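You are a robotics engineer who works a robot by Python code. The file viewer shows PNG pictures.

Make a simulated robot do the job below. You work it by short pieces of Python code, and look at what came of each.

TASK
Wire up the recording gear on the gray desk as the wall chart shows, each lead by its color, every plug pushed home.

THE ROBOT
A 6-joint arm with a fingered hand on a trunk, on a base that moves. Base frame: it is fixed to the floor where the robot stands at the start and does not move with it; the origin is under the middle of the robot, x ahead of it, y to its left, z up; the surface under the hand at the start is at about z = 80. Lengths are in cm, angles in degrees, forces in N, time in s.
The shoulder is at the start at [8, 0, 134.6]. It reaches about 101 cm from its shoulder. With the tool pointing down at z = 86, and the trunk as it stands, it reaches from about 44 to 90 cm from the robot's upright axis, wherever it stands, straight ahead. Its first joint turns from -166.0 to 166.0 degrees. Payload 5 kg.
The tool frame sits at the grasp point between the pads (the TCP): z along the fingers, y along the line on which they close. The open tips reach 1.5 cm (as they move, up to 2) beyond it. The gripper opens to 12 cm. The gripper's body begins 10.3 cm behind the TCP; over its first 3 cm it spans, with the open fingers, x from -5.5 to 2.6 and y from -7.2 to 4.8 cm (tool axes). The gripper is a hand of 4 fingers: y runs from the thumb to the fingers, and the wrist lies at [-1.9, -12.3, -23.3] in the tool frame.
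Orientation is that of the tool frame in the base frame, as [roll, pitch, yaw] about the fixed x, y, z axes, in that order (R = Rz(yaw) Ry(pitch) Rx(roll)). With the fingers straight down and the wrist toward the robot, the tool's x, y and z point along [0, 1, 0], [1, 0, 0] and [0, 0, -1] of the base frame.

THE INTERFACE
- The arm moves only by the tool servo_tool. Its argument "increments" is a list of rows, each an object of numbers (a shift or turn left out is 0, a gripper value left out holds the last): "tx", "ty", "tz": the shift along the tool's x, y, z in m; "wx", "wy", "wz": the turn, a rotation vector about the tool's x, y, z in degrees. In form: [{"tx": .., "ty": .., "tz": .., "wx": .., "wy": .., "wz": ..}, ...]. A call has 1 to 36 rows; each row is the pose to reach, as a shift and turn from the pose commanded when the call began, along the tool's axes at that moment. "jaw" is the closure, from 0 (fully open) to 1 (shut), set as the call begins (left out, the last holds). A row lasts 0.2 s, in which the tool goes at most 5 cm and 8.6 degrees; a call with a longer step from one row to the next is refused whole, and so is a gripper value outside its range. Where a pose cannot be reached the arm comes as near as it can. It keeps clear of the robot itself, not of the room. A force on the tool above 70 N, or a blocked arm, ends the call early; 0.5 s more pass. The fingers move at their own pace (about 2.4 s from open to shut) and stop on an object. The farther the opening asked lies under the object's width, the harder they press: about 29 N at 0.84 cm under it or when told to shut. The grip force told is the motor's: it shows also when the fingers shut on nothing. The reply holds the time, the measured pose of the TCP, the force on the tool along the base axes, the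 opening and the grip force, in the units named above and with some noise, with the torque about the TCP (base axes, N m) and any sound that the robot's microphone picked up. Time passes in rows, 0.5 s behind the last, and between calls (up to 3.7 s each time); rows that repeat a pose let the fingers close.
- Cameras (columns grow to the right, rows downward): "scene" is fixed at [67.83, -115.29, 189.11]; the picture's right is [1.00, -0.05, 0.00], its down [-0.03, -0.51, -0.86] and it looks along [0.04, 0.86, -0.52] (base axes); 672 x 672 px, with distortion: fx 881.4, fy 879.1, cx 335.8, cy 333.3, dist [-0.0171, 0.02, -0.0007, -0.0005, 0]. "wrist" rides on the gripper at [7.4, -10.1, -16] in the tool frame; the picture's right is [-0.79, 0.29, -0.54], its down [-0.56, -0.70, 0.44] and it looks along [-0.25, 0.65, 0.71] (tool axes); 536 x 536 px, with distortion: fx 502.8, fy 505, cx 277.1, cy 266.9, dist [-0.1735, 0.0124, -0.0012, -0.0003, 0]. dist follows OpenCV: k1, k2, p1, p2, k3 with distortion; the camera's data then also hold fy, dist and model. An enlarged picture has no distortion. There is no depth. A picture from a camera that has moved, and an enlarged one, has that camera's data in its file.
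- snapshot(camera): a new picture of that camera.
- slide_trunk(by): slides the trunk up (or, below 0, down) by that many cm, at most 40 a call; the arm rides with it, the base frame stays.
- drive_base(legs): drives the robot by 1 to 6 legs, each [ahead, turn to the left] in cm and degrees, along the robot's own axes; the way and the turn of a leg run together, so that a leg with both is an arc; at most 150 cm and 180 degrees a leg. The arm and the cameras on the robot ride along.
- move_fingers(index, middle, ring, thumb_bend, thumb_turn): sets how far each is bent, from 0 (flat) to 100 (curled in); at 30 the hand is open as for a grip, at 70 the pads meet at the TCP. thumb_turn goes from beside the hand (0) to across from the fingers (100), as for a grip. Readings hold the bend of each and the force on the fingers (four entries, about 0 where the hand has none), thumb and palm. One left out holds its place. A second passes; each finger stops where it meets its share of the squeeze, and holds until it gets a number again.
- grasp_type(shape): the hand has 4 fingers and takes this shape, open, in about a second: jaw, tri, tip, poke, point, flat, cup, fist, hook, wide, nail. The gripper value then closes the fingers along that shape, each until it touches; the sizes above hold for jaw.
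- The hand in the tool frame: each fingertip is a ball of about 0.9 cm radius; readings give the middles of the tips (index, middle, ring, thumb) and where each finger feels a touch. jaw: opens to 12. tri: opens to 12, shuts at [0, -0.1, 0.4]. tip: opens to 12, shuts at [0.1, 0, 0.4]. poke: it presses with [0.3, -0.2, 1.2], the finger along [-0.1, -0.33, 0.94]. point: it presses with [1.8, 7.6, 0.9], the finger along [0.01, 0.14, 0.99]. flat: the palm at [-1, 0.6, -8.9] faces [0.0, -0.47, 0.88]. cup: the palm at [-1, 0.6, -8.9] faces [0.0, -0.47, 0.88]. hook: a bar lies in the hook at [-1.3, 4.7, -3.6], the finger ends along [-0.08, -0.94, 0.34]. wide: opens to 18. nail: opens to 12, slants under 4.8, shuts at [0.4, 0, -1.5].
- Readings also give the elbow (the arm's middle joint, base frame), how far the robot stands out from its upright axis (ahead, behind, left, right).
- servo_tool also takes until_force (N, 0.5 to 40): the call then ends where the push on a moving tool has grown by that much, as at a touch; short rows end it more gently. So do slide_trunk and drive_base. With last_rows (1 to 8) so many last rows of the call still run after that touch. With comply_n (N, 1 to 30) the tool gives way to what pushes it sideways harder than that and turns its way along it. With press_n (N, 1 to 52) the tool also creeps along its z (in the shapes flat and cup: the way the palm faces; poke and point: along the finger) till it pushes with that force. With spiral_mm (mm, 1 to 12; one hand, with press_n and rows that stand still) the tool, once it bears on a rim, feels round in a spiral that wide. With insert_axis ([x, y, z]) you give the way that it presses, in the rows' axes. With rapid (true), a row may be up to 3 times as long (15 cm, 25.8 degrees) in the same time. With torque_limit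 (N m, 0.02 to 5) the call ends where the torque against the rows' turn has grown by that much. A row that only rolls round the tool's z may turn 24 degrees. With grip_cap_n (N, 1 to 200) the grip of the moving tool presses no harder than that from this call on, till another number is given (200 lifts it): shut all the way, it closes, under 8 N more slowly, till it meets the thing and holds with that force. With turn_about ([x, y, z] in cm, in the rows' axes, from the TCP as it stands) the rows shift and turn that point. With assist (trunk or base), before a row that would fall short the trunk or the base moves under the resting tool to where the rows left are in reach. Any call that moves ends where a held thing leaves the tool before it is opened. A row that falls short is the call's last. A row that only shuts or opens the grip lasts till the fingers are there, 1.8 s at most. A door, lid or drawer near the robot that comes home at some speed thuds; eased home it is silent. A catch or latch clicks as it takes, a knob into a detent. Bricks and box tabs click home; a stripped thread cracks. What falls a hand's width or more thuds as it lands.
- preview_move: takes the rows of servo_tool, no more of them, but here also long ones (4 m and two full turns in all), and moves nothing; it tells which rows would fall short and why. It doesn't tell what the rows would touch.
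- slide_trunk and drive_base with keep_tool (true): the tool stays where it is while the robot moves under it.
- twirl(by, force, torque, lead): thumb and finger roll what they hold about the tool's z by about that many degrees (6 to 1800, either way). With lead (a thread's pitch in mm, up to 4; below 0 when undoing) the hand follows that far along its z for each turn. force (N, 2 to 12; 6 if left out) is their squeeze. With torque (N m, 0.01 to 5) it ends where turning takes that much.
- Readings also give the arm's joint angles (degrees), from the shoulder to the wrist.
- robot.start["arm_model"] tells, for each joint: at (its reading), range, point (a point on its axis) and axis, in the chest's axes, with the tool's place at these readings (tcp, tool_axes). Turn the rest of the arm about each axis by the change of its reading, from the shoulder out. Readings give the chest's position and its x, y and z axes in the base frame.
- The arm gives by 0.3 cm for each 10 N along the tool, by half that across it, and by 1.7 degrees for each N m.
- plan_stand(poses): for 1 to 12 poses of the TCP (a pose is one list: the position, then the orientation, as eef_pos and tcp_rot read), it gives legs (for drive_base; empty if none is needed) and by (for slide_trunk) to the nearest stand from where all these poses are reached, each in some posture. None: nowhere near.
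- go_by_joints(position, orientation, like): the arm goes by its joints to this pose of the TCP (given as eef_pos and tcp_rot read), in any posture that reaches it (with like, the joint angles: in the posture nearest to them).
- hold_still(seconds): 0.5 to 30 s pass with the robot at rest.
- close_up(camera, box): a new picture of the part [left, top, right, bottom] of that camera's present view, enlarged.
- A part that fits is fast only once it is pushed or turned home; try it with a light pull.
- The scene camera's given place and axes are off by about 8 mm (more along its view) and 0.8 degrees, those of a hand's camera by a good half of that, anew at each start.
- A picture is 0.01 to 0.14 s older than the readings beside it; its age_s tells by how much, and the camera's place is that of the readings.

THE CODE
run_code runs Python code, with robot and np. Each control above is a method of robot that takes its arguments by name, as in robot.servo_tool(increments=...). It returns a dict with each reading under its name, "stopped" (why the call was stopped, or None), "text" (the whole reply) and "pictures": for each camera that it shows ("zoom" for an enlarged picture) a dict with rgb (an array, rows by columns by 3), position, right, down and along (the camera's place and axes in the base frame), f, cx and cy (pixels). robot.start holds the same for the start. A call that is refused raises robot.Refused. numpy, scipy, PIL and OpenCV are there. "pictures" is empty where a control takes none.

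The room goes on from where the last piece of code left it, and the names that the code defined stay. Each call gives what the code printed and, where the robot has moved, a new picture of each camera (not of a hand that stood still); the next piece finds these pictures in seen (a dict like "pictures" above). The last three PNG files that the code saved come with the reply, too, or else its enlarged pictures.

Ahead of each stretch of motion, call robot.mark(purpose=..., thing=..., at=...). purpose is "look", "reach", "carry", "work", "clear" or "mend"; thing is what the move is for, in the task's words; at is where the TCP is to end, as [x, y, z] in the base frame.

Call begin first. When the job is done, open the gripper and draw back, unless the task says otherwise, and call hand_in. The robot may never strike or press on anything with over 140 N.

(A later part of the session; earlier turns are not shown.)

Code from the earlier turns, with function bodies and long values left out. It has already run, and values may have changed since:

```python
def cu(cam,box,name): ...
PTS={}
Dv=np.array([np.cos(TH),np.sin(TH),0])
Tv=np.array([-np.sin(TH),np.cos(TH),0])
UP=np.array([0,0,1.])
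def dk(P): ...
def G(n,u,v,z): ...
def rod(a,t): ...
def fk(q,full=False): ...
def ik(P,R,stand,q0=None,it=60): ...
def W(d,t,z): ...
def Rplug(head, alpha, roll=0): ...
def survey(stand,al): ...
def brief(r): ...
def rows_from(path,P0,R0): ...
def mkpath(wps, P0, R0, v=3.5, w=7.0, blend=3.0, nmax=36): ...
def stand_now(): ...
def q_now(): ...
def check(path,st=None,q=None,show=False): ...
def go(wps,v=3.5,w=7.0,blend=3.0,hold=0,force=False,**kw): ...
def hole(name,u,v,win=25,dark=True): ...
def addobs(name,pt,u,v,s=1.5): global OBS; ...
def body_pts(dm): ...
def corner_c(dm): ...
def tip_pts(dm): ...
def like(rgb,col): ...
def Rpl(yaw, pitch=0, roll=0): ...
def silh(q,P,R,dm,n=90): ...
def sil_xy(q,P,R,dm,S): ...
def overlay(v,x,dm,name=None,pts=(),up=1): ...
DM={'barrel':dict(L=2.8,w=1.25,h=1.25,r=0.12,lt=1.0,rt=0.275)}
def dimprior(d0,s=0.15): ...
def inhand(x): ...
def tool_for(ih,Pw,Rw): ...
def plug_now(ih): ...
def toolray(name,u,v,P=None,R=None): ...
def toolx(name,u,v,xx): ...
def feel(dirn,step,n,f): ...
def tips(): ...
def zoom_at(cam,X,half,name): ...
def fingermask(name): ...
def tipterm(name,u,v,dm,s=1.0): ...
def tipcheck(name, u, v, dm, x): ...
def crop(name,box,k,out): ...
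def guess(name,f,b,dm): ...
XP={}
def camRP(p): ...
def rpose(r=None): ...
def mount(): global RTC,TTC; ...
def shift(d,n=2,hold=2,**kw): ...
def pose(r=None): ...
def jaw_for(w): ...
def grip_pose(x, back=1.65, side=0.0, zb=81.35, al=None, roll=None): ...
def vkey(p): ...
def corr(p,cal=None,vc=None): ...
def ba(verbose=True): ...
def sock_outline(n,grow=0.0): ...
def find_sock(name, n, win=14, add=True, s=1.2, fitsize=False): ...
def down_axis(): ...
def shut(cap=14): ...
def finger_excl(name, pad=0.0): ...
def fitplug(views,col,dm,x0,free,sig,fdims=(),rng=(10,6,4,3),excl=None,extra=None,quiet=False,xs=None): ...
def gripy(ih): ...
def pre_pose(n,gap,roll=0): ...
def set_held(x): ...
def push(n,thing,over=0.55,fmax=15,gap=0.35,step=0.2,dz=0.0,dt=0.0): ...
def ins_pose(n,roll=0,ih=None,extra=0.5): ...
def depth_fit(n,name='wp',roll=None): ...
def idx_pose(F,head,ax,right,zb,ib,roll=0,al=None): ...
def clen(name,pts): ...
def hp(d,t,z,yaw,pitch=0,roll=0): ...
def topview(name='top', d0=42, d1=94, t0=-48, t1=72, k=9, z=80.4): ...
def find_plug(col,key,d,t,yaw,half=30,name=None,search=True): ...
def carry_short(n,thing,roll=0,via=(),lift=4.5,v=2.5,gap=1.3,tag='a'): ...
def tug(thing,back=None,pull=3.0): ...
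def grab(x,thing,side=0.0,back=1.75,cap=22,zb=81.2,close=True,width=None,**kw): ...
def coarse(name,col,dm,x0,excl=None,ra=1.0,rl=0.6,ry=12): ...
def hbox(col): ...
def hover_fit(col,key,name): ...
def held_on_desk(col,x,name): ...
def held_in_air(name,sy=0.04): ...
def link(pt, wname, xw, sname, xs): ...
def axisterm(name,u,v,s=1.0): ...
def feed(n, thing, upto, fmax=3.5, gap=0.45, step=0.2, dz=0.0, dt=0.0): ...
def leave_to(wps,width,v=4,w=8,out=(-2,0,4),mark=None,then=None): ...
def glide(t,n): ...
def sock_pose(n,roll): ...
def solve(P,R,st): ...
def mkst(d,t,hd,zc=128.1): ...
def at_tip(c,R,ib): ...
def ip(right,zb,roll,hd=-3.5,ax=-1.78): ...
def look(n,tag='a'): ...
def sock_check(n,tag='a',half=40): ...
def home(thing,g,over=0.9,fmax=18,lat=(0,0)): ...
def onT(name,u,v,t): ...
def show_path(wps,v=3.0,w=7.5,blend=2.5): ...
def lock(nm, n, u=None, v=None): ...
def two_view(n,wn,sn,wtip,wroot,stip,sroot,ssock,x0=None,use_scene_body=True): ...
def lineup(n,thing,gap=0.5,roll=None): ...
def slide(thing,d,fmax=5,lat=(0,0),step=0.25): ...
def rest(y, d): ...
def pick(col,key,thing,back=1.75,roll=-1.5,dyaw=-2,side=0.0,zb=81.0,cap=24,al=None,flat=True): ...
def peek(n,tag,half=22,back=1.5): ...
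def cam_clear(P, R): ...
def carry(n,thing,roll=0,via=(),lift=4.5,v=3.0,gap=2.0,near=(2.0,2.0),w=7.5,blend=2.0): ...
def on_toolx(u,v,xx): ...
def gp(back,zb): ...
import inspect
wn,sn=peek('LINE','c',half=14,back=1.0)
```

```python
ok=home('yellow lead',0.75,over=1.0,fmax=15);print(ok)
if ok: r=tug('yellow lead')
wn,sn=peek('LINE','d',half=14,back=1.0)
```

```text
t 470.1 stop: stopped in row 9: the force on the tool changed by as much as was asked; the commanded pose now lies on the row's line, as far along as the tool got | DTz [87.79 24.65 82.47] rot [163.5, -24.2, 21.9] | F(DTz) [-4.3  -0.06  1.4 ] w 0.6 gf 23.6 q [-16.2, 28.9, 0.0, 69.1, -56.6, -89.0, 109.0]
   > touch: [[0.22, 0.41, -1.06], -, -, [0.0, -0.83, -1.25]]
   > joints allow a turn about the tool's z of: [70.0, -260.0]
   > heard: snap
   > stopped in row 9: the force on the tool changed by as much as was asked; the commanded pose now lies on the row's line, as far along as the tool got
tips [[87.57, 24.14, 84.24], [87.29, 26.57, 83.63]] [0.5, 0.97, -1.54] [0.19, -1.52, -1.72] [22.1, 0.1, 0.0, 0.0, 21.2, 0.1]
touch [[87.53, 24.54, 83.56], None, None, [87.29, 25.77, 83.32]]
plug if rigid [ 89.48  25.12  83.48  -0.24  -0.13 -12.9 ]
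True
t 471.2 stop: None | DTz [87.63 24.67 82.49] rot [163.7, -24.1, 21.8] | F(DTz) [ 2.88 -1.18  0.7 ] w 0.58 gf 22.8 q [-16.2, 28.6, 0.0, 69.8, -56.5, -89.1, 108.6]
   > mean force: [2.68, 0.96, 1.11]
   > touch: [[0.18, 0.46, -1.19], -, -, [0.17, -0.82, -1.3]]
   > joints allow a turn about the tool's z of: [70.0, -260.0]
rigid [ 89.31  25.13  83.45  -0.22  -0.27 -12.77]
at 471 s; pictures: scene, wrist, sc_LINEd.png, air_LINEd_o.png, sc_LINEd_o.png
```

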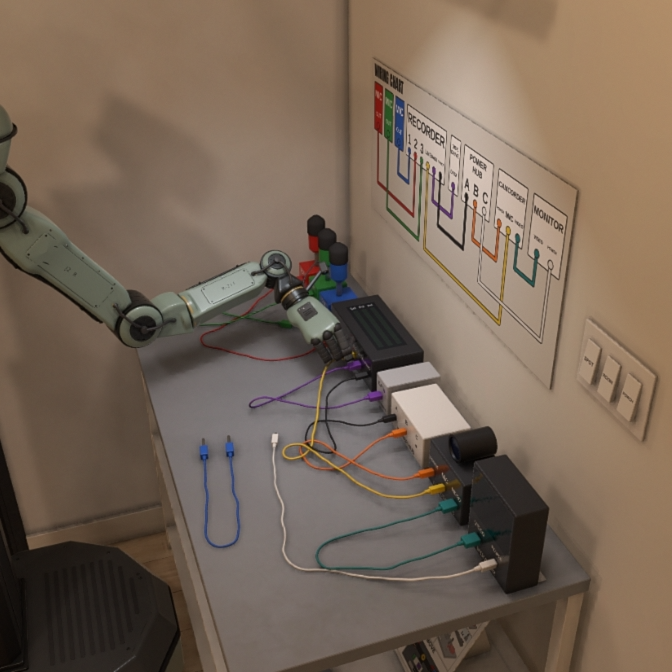

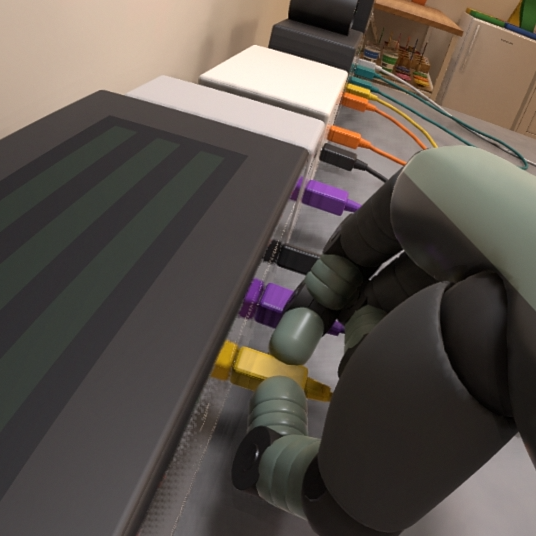

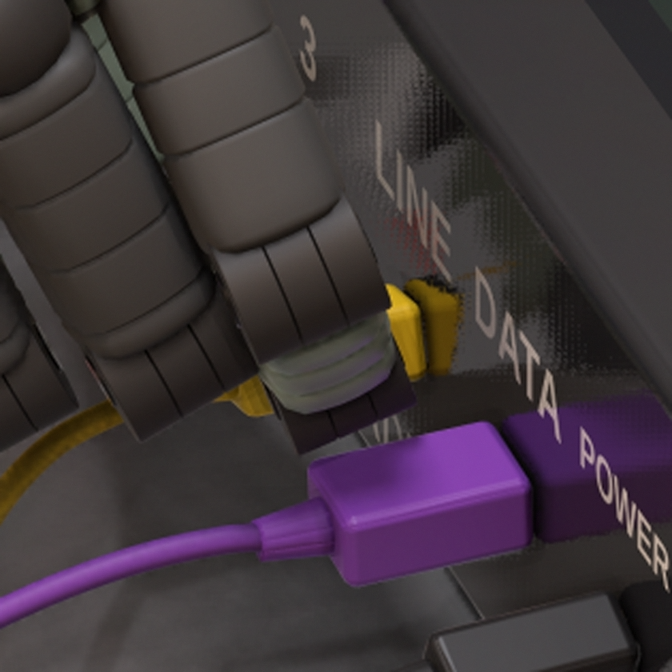

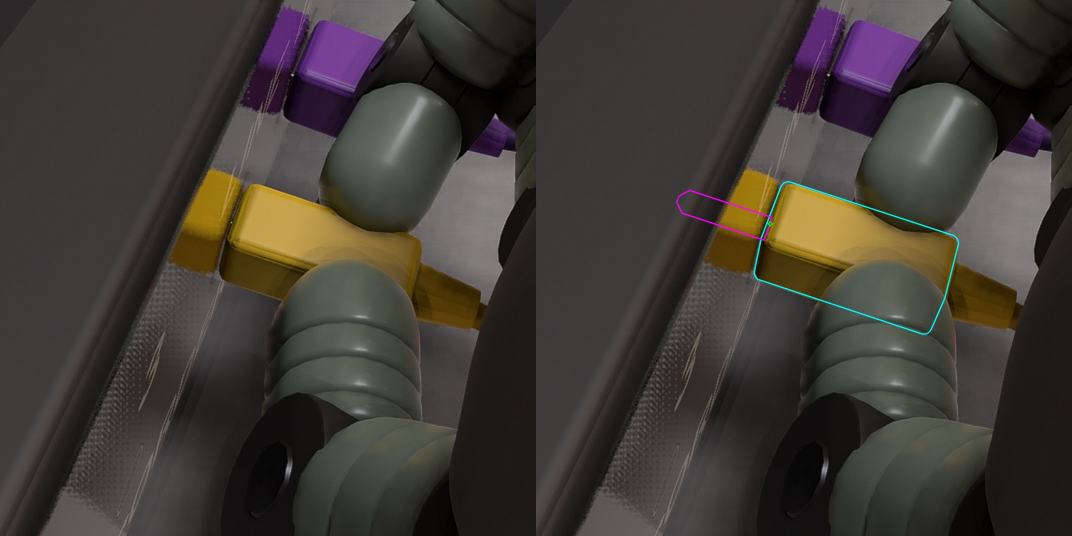

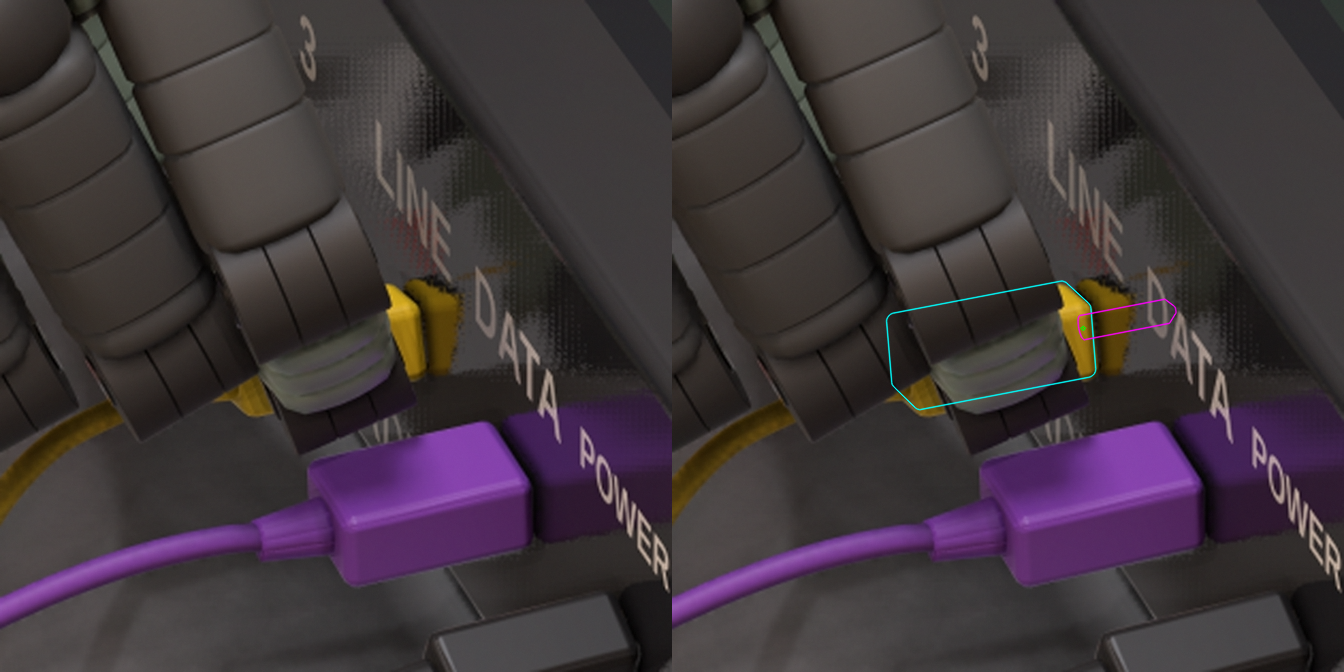

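```python
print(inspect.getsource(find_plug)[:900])
topview('top',42,94,-48,72,9)
x=find_plug('white','w1',65.7,7,70);print(x)
```

```text
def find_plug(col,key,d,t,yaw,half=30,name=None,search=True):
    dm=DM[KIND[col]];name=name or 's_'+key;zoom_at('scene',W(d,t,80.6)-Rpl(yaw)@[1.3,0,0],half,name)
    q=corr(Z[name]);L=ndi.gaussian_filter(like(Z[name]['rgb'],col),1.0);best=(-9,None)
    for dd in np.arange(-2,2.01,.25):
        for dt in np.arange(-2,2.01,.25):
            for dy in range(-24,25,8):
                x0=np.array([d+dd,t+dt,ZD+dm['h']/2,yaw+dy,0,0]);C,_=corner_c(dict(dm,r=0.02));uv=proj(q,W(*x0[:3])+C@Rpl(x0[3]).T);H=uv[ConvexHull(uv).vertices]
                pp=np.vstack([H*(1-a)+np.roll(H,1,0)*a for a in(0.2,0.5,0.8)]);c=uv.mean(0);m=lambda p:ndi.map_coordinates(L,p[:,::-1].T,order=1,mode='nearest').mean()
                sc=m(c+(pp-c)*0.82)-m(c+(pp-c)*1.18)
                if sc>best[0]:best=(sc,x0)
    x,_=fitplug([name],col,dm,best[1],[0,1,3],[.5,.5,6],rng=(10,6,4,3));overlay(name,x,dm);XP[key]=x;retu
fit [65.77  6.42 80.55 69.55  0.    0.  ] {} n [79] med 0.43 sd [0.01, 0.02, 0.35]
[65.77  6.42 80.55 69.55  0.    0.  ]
at 471 s; pictures: top.png, s_w1.png, s_w1_o.png
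```

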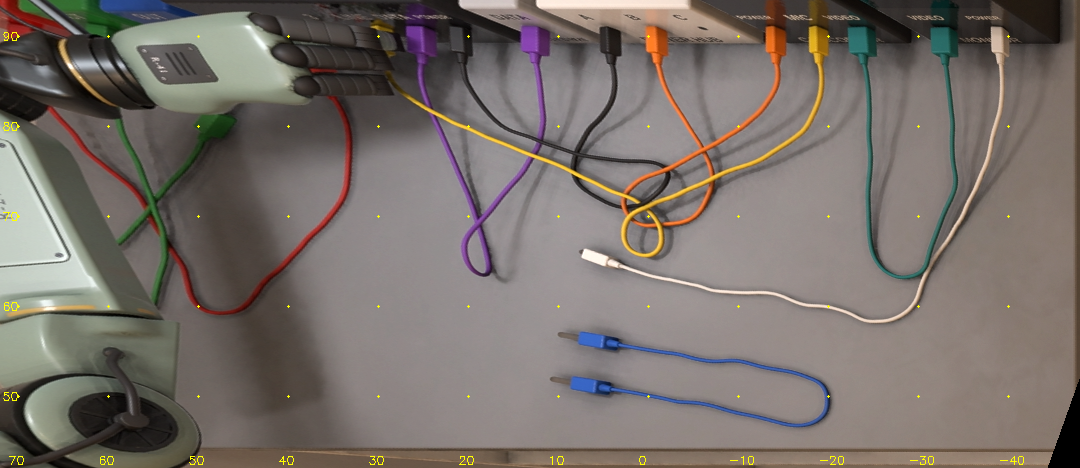

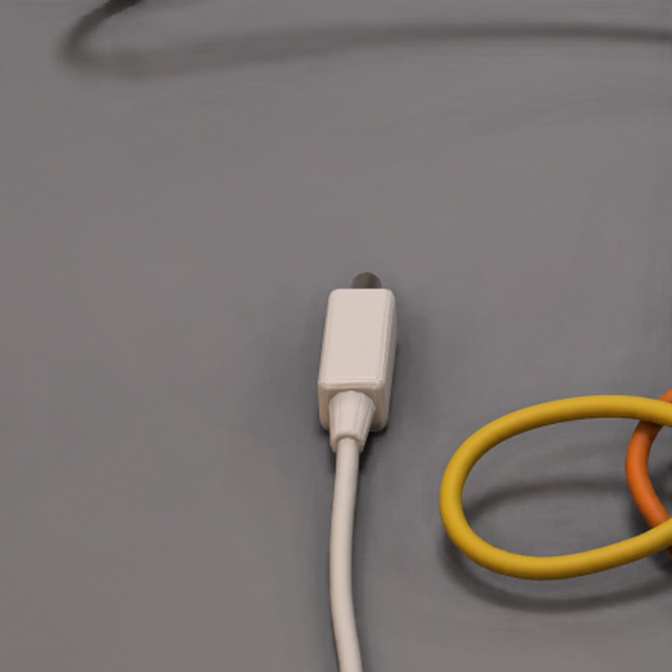

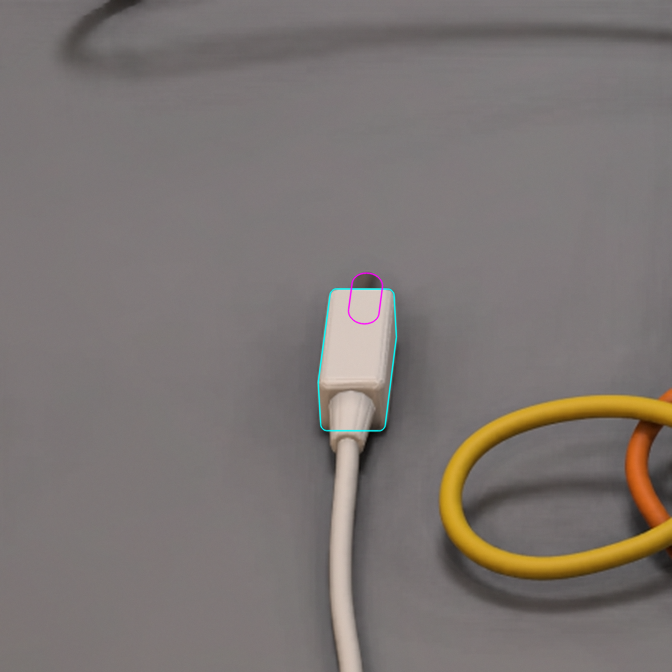

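```python
x=XP['w1'].copy();xh=x.copy();xh[3]-=2
Ph,Rh=grip_pose(xh,1.75,0,83.2,roll=-1.5)
P0,R0=pose()
Pm,Rm=grip_pose(np.array([76,14,80.5,35,0,0]),1.75,0,90.0,roll=-5)
wps=[(Pm,Rm),(Ph+[0,0,3.5],Rh),(Ph,Rh)]
show_path([(P0-2*Dv+4*UP,R0)]+wps,v=4,w=8)
print(dk(PTS['A']),dk(PTS['B']),dk(PTS['C']),dk(PTS['CP']))
print(solve(*sock_pose('C',10),stand_now()))
```

```text
[87.2 24.7 83.4] [-16.  28.  72. -56. -90. 107.] 0.02 wr [76.1 42.1 99.8] cam [87.6 39.  97.8] el [43. 33. 98.]
[83.6 22.5 86.8] [-14.  20.  91. -52. -91.  92.] 0.0 wr [ 71.1  38.2 104. ] cam [ 82.8  36.4 101.6] el [39. 31. 95.]
[79.2 17.7 87.6] [ -3.  11. 110. -36. -84.  69.] 0.0 wr [ 64.2  28.6 106.4] cam [ 75.8  30.1 103.3] el [33. 27. 92.]
[74.7 12.9 88.2] [ 12.   6. 120. -14. -82.  44.] 0.0 wr [ 58.6  18.7 108.3] cam [ 69.2  23.2 104.8] el [29. 25. 92.]
[70.2  9.  86.8] [ 27.   3. 122.   8. -81.  19.] 0.0 wr [ 53.6  10.  107.3] cam [ 62.5  17.2 103.7] el [27. 24. 91.]
[65.9  5.5 84.9] [ 41.   5. 117.  27. -87.  -4.] 0.0 wr [ 50.2   1.6 105.7] cam [ 56.8  11.1 102.1] el [27. 22. 91.]
[65.3  5.  81.6] [ 42.   3. 113.  28. -83.  -9.] 0.0 wr [ 49.7   0.8 102.5] cam [56.1 10.4 98.9] el [26. 23. 91.]
[65.3  5.  81.6] [ 42.   3. 113.  28. -83.  -9.] 0.0 wr [ 49.7   0.8 102.5] cam [56.1 10.4 98.9] el [26. 23. 91.]
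13
[89.26  0.47 83.48] [89.25 -4.54 83.48] [89.25 -9.55 83.48] [ 89.23 -17.49  83.49]
(array([ 25.16,  40.49,  59.38, -18.08, -72.74,  73.53]), np.float64(0.012207596601850789), array([[ 12.86,  31.95, 142.19],
       [ 12.85,  31.95, 131.69],
       [ 41.86,  27.28, 103.24],
       [ 53.1 ,  25.47, 101.29],
       [ 75.58,  21.86, 105.26],
       [ 78.35,  19.31,  99.35]]))
at 471 s; pictures: none, as the robot has not moved
```

```python
P0,R0=pose();up=-R0[:,2]-(-R0[:,2]@Dv)*Dv;up/=np.linalg.norm(up)
robot.mark(purpose='clear',thing='yellow lead',at=[float(a) for a in P0-2*Dv+4*up])
r=brief(robot.servo_tool(increments=rows_from([(P0+0.1*Tv,R0),(P0+0.25*Tv,R0)],P0,R0),jaw=jaw_for(1.7)));tips()
robot.mark(purpose='reach',thing='white lead',at=[float(a) for a in Ph])
P1,R1=pose()
r=go([(P1-0.5*Dv+2*up,R1),(P1-2.5*Dv+5*up,R1)]+wps,v=3.5,w=8,blend=1.5,jaw=jaw_for(2.15),hold=1);tips()
hover_fit('white','w1','h_w1')
zoom_at('scene',PTS['DATA']-2*Dv,25,'chk')
```

```text
t 472.0 stop: None | DTz [87.49 24.73 82.44] rot [163.7, -24.1, 21.7] | F(DTz) [-0.05 -0.51  0.8 ] w 0.9 gf 0.1 q [-16.4, 28.6, 0.0, 69.7, -56.5, -89.3, 108.8]
   > touch: [[0.52, 0.57, -1.43], -, -, -]
   > joints allow a turn about the tool's z of: [70.0, -260.0]
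tips [[87.33, 24.01, 84.16], [87.15, 26.85, 83.51]] [0.53, 1.22, -1.42] [0.33, -1.69, -1.63] [1.1, 0.1, 0.0, 0.1, 0.1, 0.1]
touch [[87.33, 24.64, 83.99], None, None, None]
t 475.4 stop: None | DTz [65.41  4.99 81.58] rot [178.1, -20.2, 85.2] | F(DTz) [ 0.35 -0.21 -0.1 ] w 2.29 gf 0.0 q [42.0, 3.2, 0.0, 112.2, 28.6, -82.8, -9.2]
   > joints allow a turn about the tool's z of: [80.0, -80.0]
tips [[67.2, 4.05, 83.2], [63.35, 5.47, 83.18]] [0.39, 2.02, -1.52] [0.29, -2.08, -1.67] [0.0, 0.0, 0.0, 0.0, 0.0, 0.0]
fit [65.86  6.47 80.55 70.1   0.    0.  ] {} n [53] med 0.28 sd [0.01, 0.01, 0.44]
moved by [0.1  0.06 0.   0.55 0.   0.  ]
at 475 s; pictures: scene, wrist, h_w1.png, h_w1_o.png, chk.png
```

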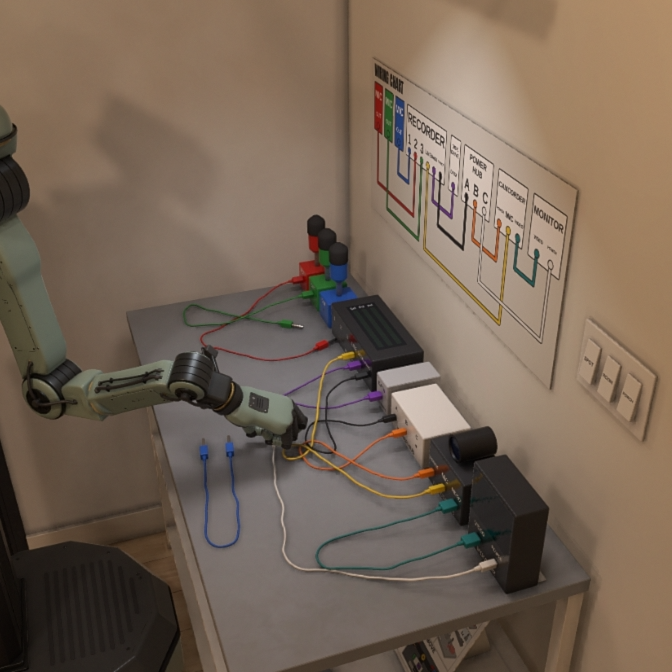

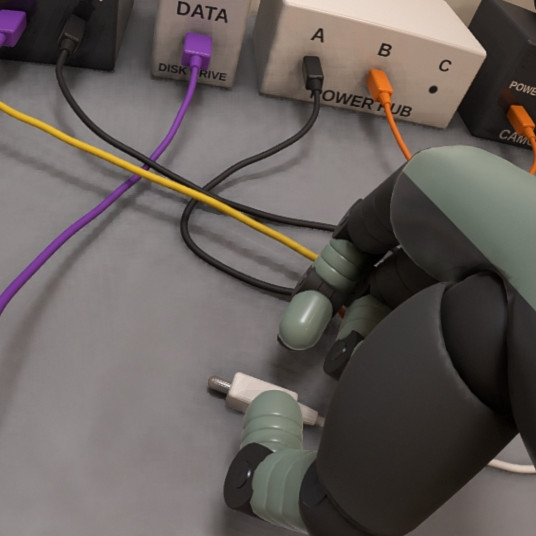

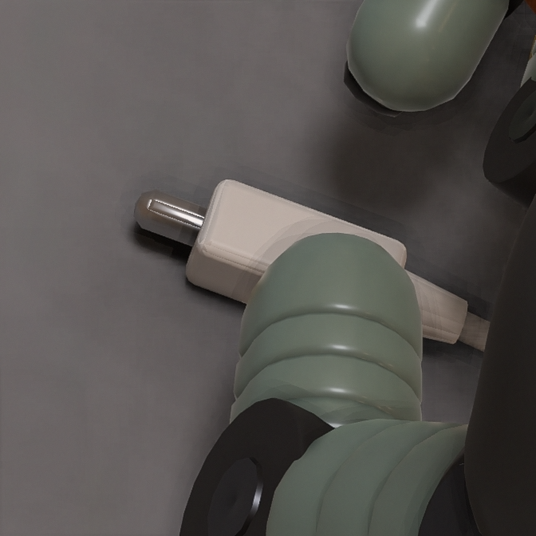

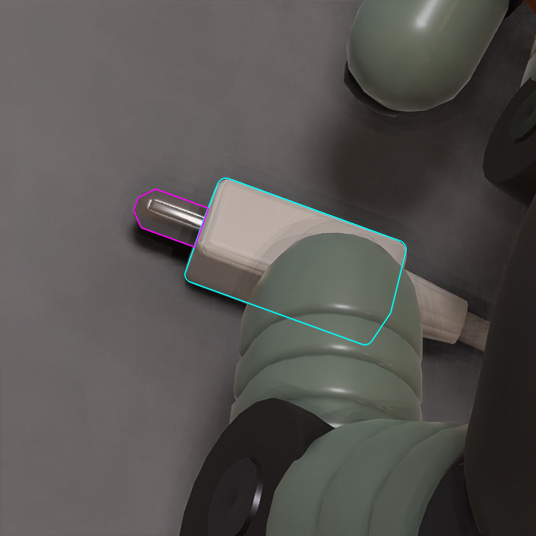

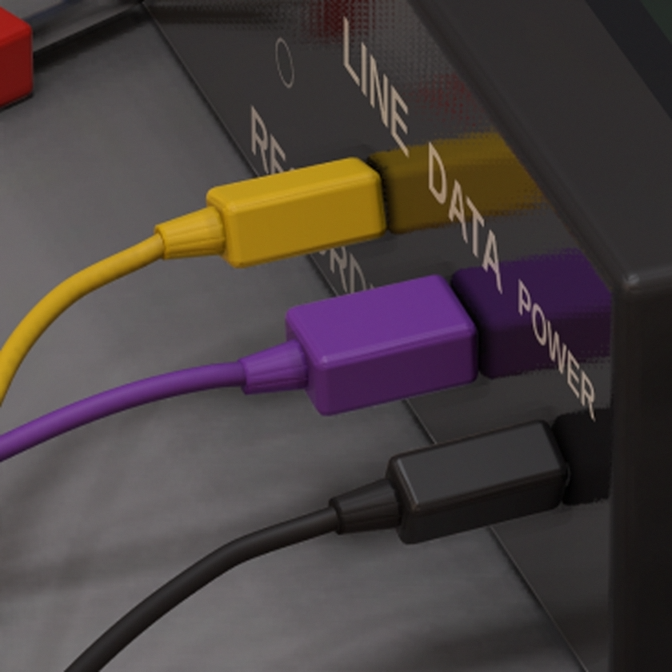

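```python
x=pick('white','w1','white lead',back=1.8,roll=-1.5,dyaw=-2,cap=23);print(x)
```

```text
t 477.0 stop: None | DTz [65.61  5.02 79.5 ] rot [178.6, -20.0, 85.6] | F(DTz) [0.3  0.64 0.6 ] w 2.29 gf 0.0 q [42.0, 2.8, 0.0, 109.3, 29.0, -80.5, -11.1]
   > joints allow a turn about the tool's z of: [90.0, -90.0]
tips [[67.29, 4.06, 81.09], [63.43, 5.44, 81.1]] [0.39, 2.02, -1.52] [0.29, -2.08, -1.67] [0.0, 0.1, 0.1, 0.1, 0.0, 0.0]
t 479.4 stop: None | DTz [65.35  4.83 79.55] rot [178.6, -20.0, 85.5] | F(DTz) [-0.75 -1.45  3.2 ] w 0.54 gf 22.6 q [42.0, 2.8, 0.0, 109.2, 28.9, -80.4, -11.2]
   > mean force: [-0.11, -0.27, 3.68]
   > touch: [[0.79, 0.57, -1.23], -, -, [0.66, -0.82, -1.04]]
   > joints allow a turn about the tool's z of: [90.0, -90.0]
tips [[66.56, 4.96, 81.16], [63.95, 5.03, 81.05]] [1.12, 1.07, -1.4] [0.25, -1.38, -1.66] [18.9, 0.0, 0.1, 0.1, 21.9, 0.1]
touch [[66.01, 4.91, 80.87], None, None, [64.7, 5.37, 80.62]]
fit [65.74  6.58 80.55 81.06  0.08  0.15] {'L': 2.767, 'w': 1.155, 'h': 1.154} n [40] med 0.24 sd [0.01, 0.01, 0.02, 0.58, 0.68, 1.74, 0.02, 0.01, 0.02]
in hand [ 2.04 -0.3  -0.45] touch [[0.79, 0.57, -1.23], None, None, [0.66, -0.82, -1.04]]
[65.74  6.58 80.55 81.06  0.08  0.15]
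at 479 s; pictures: scene, wrist, hd_w1.png, hd_w1_o.png
```

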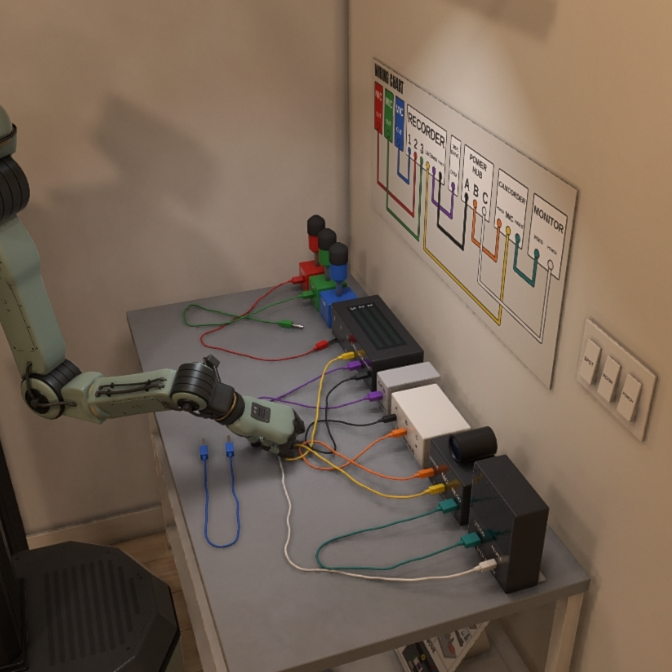

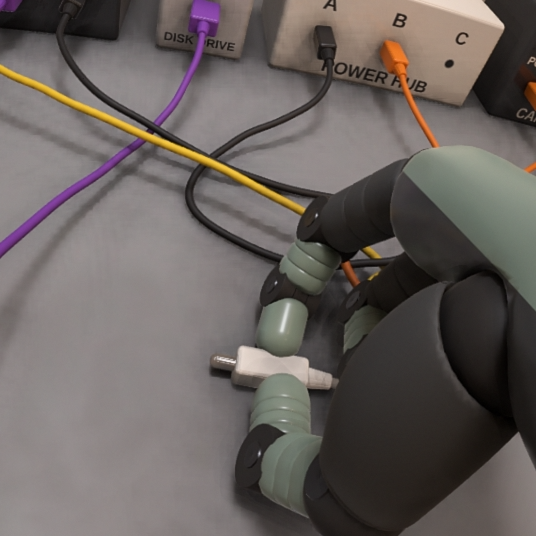

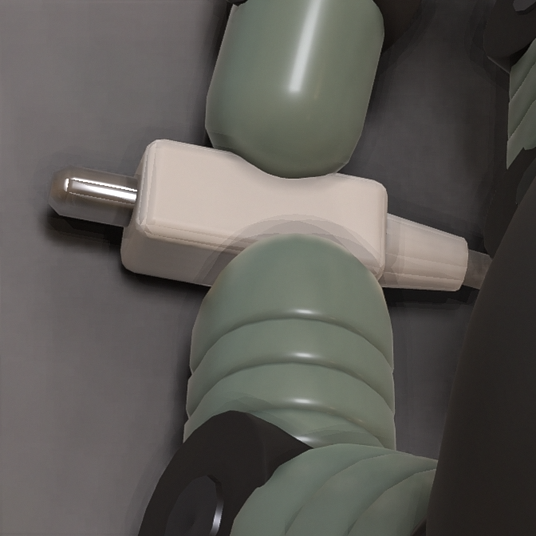

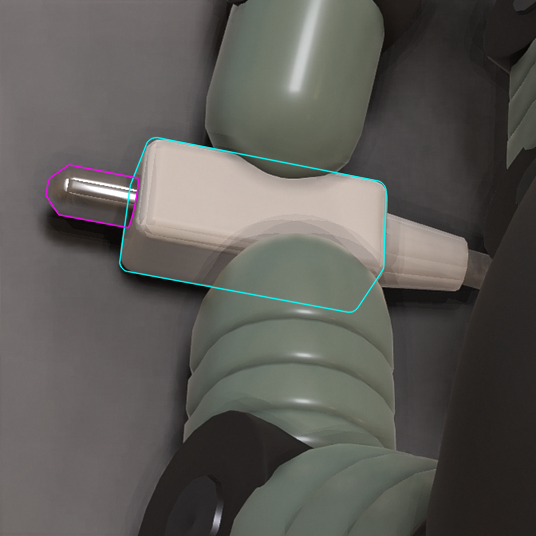

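```python
via=[hp(72,1,89.5,55,0,2),hp(80,-7.5,88.5,15,0,5)]
Pt,Rt=pre_pose('C',1.5,6);P0,R0=pose()
show_path([(P0+[0,0,5],R0)]+via+[(Pt-2*Dv+[0,0,2],Rt),(Pt,Rt)],v=3,w=7.5,blend=2.0)
r=carry('C','white lead',roll=6,via=via,lift=5,v=3.0,gap=1.5)
wn,sn=peek('C','a',half=18)
```

```text
[65.4  4.8 80.2] [ 42.   3. 110.  29. -82. -11.] 0.01 wr [ 49.9   0.5 101.2] cam [56.2 10.1 97.6] el [26. 23. 91.]
[65.9  4.3 84.6] [ 42.   6. 115.  27. -87.  -5.] 0.0 wr [ 50.4   0.5 105.6] cam [ 57.    9.9 102. ] el [27. 22. 92.]
[68.8  1.5 86.9] [ 38.   9. 115.  16. -86.  11.] 0.01 wr [ 53.1   1.5 108.2] cam [ 61.9   9.  104.5] el [30. 20. 92.]
[71.7 -1.3 88.3] [ 34.  13. 113.   4. -86.  26.] 0.01 wr [ 56.8   2.4 109.8] cam [ 67.    7.5 106. ] el [32. 19. 93.]
[74.3 -3.9 87.9] [ 31.  17. 107.  -7. -85.  40.] 0.01 wr [ 61.    2.9 109.7] cam [ 72.1   5.5 105.8] el [35. 19. 94.]
[77.  -6.5 87.6] [ 28.  22.  98. -17. -86.  55.] 0.01 wr [ 65.9   3.  109.6] cam [ 77.3   2.8 105.6] el [38. 18. 96.]
[80.6 -8.6 85.9] [ 24.  29.  84. -25. -86.  73.] 0.0 wr [ 72.3   3.  108.1] cam [ 83.3   0.1 104.1] el [43. 17. 98.]
[84.5 -9.4 82.9] [ 22.  36.  68. -30. -82.  85.] 0.02 wr [ 77.8   3.  105.3] cam [ 88.3  -1.3 101.2] el [ 47.  16. 101.]
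[85.  -9.4 82.4] [ 22.  37.  65. -30. -80.  86.] 0.02 wr [ 78.3   3.  104.7] cam [ 88.8  -1.3 100.6] el [ 47.  16. 101.]
16
t 483.2 stop: None | DTz [85.1  -9.15 82.15] rot [-175.3, -18.5, 2.4] | F(DTz) [-0.04  0.22 -0.4 ] w 0.47 gf 23.0 q [21.9, 36.9, 0.0, 64.8, -29.9, -80.1, 86.7]
   > touch: [[0.84, 0.54, -1.31], -, -, [0.57, -0.77, -1.25]]
   > joints allow a turn about the tool's z of: [40.0, -150.0]
tips [[85.32, -10.59, 83.93], [84.96, -7.93, 84.0]] [1.12, 1.12, -1.52] [0.18, -1.39, -1.71] [18.2, 0.0, 0.0, 0.1, 18.3, 0.1]
touch [[85.26, -9.97, 83.69], None, None, [85.33, -8.63, 83.65]]
rigid [86.84 -9.43 83.32 -0.04 -0.01  5.96]
at 483 s; pictures: scene, wrist, sc_Ca.png, air_Ca_o.png, sc_Ca_o.png
```

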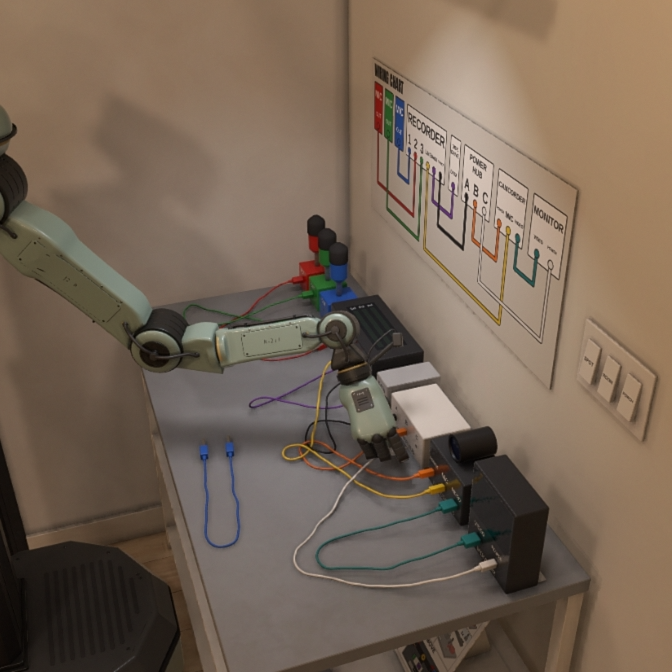

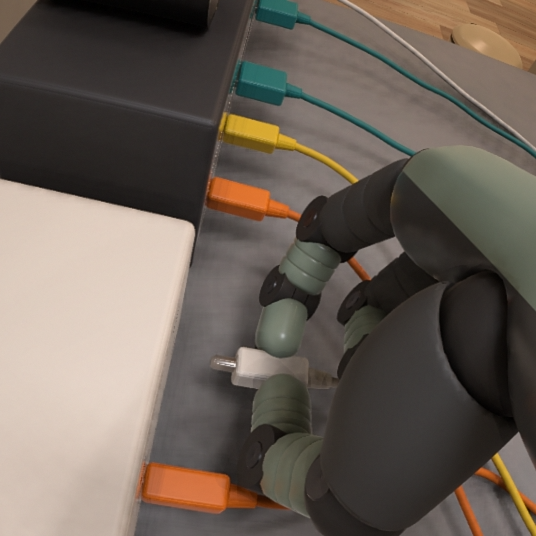

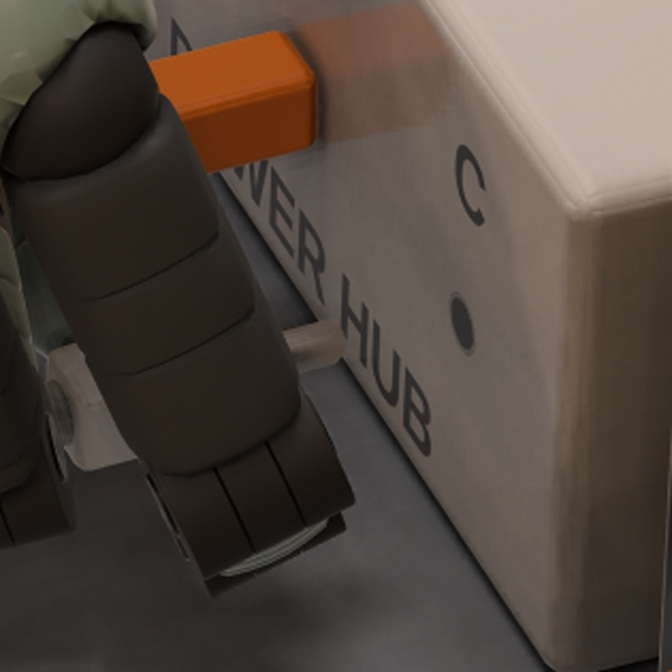

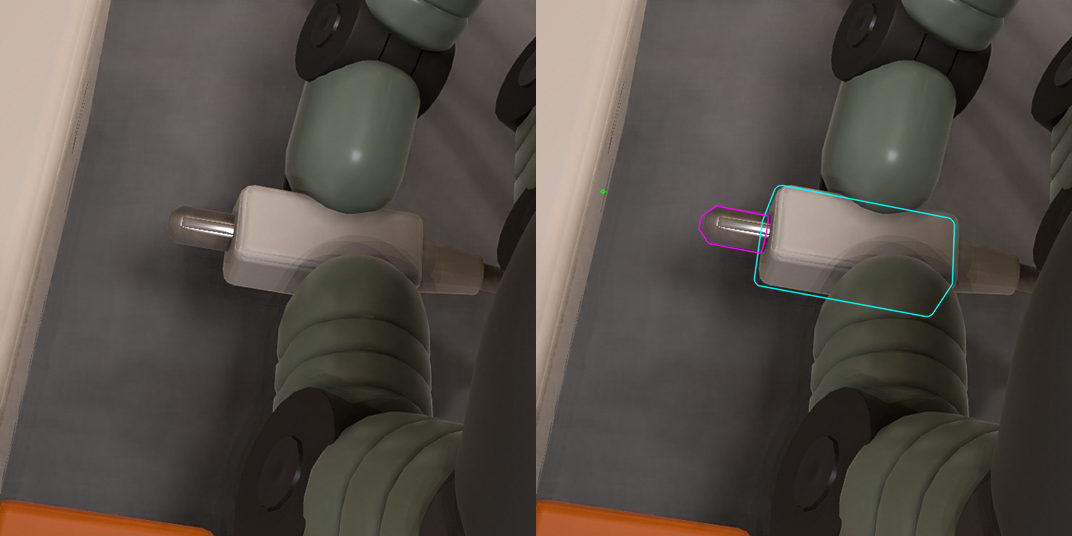

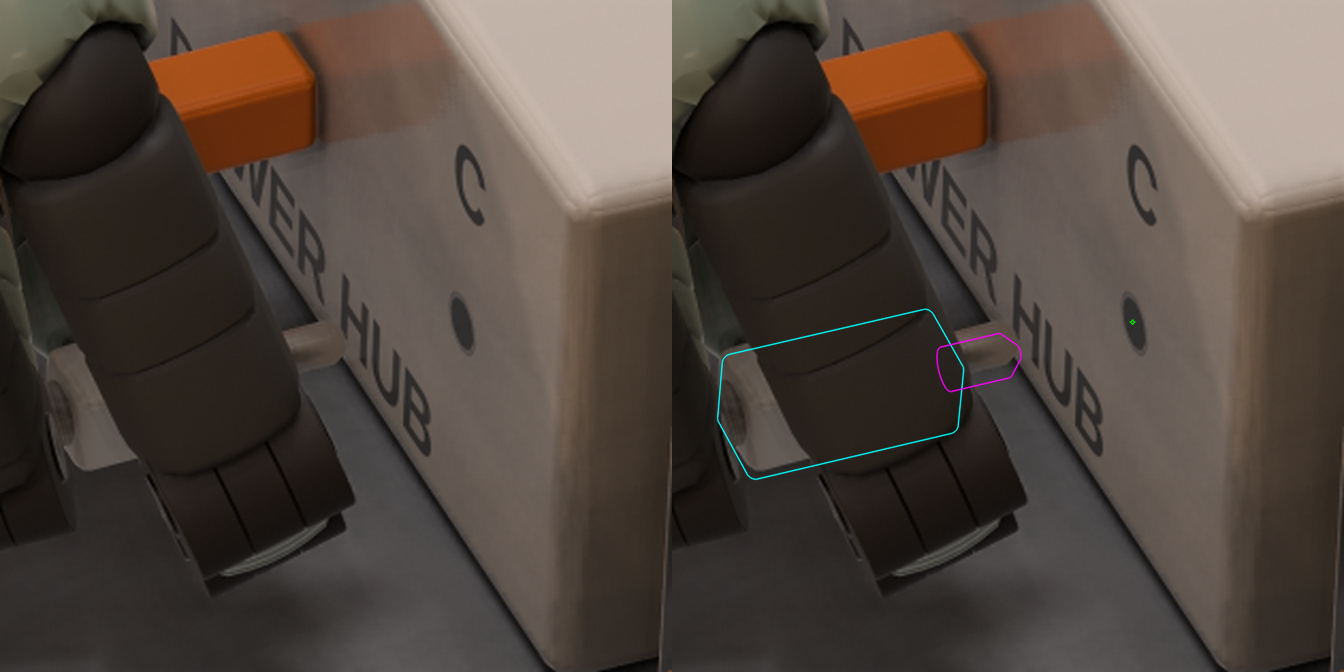

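```python
xg=two_view('C',wn,sn,(186,226),(225,232),(328,343),(295,351),(462,323))
cu('wrist',[110,400,246,536],'refB')
xb,_=fitplug(['refB'],'orange',DM['barrel'],np.r_[dk(PTS['B']),0,0,0],[0,1,3,5],[.3,.3,2,8],rng=(14,8,4,3));overlay('refB',xb,DM['barrel'],pts=[PTS['B']]);print(xb,dk(PTS['B']))
```

```text
scene offset [1.87 1.36]
fit [86.84 -9.38 83.52 -0.04 -1.57  3.9 ] {} n [38] med 0.48 sd [0.01, 0.01, 0.01, 0.72, 1.46, 1.68]
resid [-1.8 -1.4  0.5 -2.5  0.8 -0.7 -0.5] tip [87.79 -9.38 83.49] socket [89.25 -9.55 83.48]
fit [89.23 -4.65 83.48  0.32  0.    3.89] {} n [77] med 0.12 sd [0.01, 0.0, 0.18, 0.37]
[89.23 -4.65 83.48  0.32  0.    3.89] [89.25 -4.54 83.48]
at 483 s; pictures: sc_Ca_o.png, refB.png, refB_o.png
```

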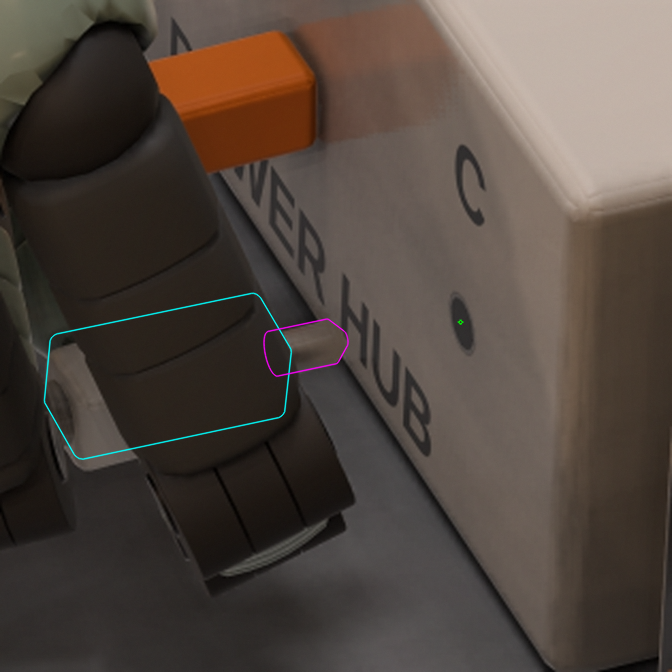

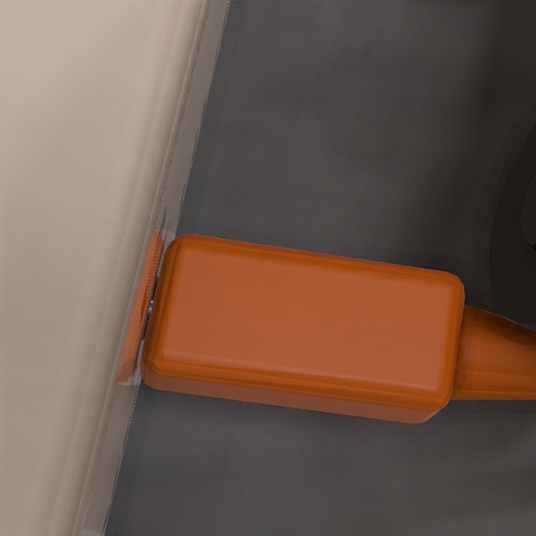

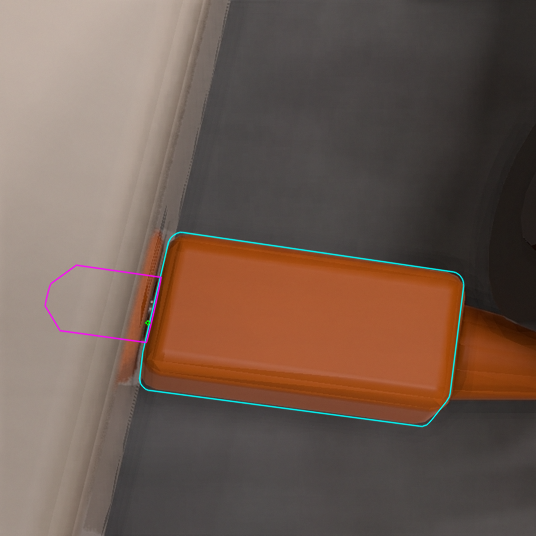

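```python
PTS['C']=PTS['C']-0.11*Tv
xg=two_view('C',wn,sn,(185,226),(225,232),(328,344),(295,353),(462,323))
xg[4]+=1.0;xg[2]-=0.015;set_held(xg)
r,g=feed('C','white lead',0.35,fmax=3.5)
wn,sn=peek('C','b',half=14,back=1.0)
```

```text
scene offset [-1.76 -3.98]
fit [86.89 -9.42 83.41  1.17  0.93  4.1 ] {} n [22] med 0.18 sd [0.01, 0.01, 0.02, 0.95, 1.87, 1.65]
resid [-3.4 -1.6  0.3 -2.1  0.5 -0.4  0.2] tip [87.84 -9.4  83.42] socket [89.25 -9.66 83.48]
t 485.8 stop: stopped in row 10: the force on the tool changed by as much as was asked; the commanded pose now lies on the row's line, as far along as the tool got | DTz [86.79 -9.39 82.44] rot [-176.0, -16.9, 1.6] | F(DTz) [ 2.62 -1.   -0.5 ] w 0.45 gf 23.1 q [21.0, 41.4, 0.0, 57.1, -31.5, -79.4, 89.0]
   > touch: [[0.76, 0.51, -1.18], -, -, [0.6, -0.77, -1.23]]
   > joints allow a turn about the tool's z of: [30.0, -150.0]
   > stopped in row 10: the force on the tool changed by as much as was asked; the commanded pose now lies on the row's line, as far along as the tool got
plug if rigid [88.58 -9.62 83.56  0.16  0.15  3.86] socket [89.25 -9.66 83.48] gap 0.67
rigid [88.58 -9.62 83.56  0.16  0.15  3.86]
at 486 s; pictures: scene, wrist, sc_Cb.png, air_Cb_o.png, sc_Cb_o.png
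```

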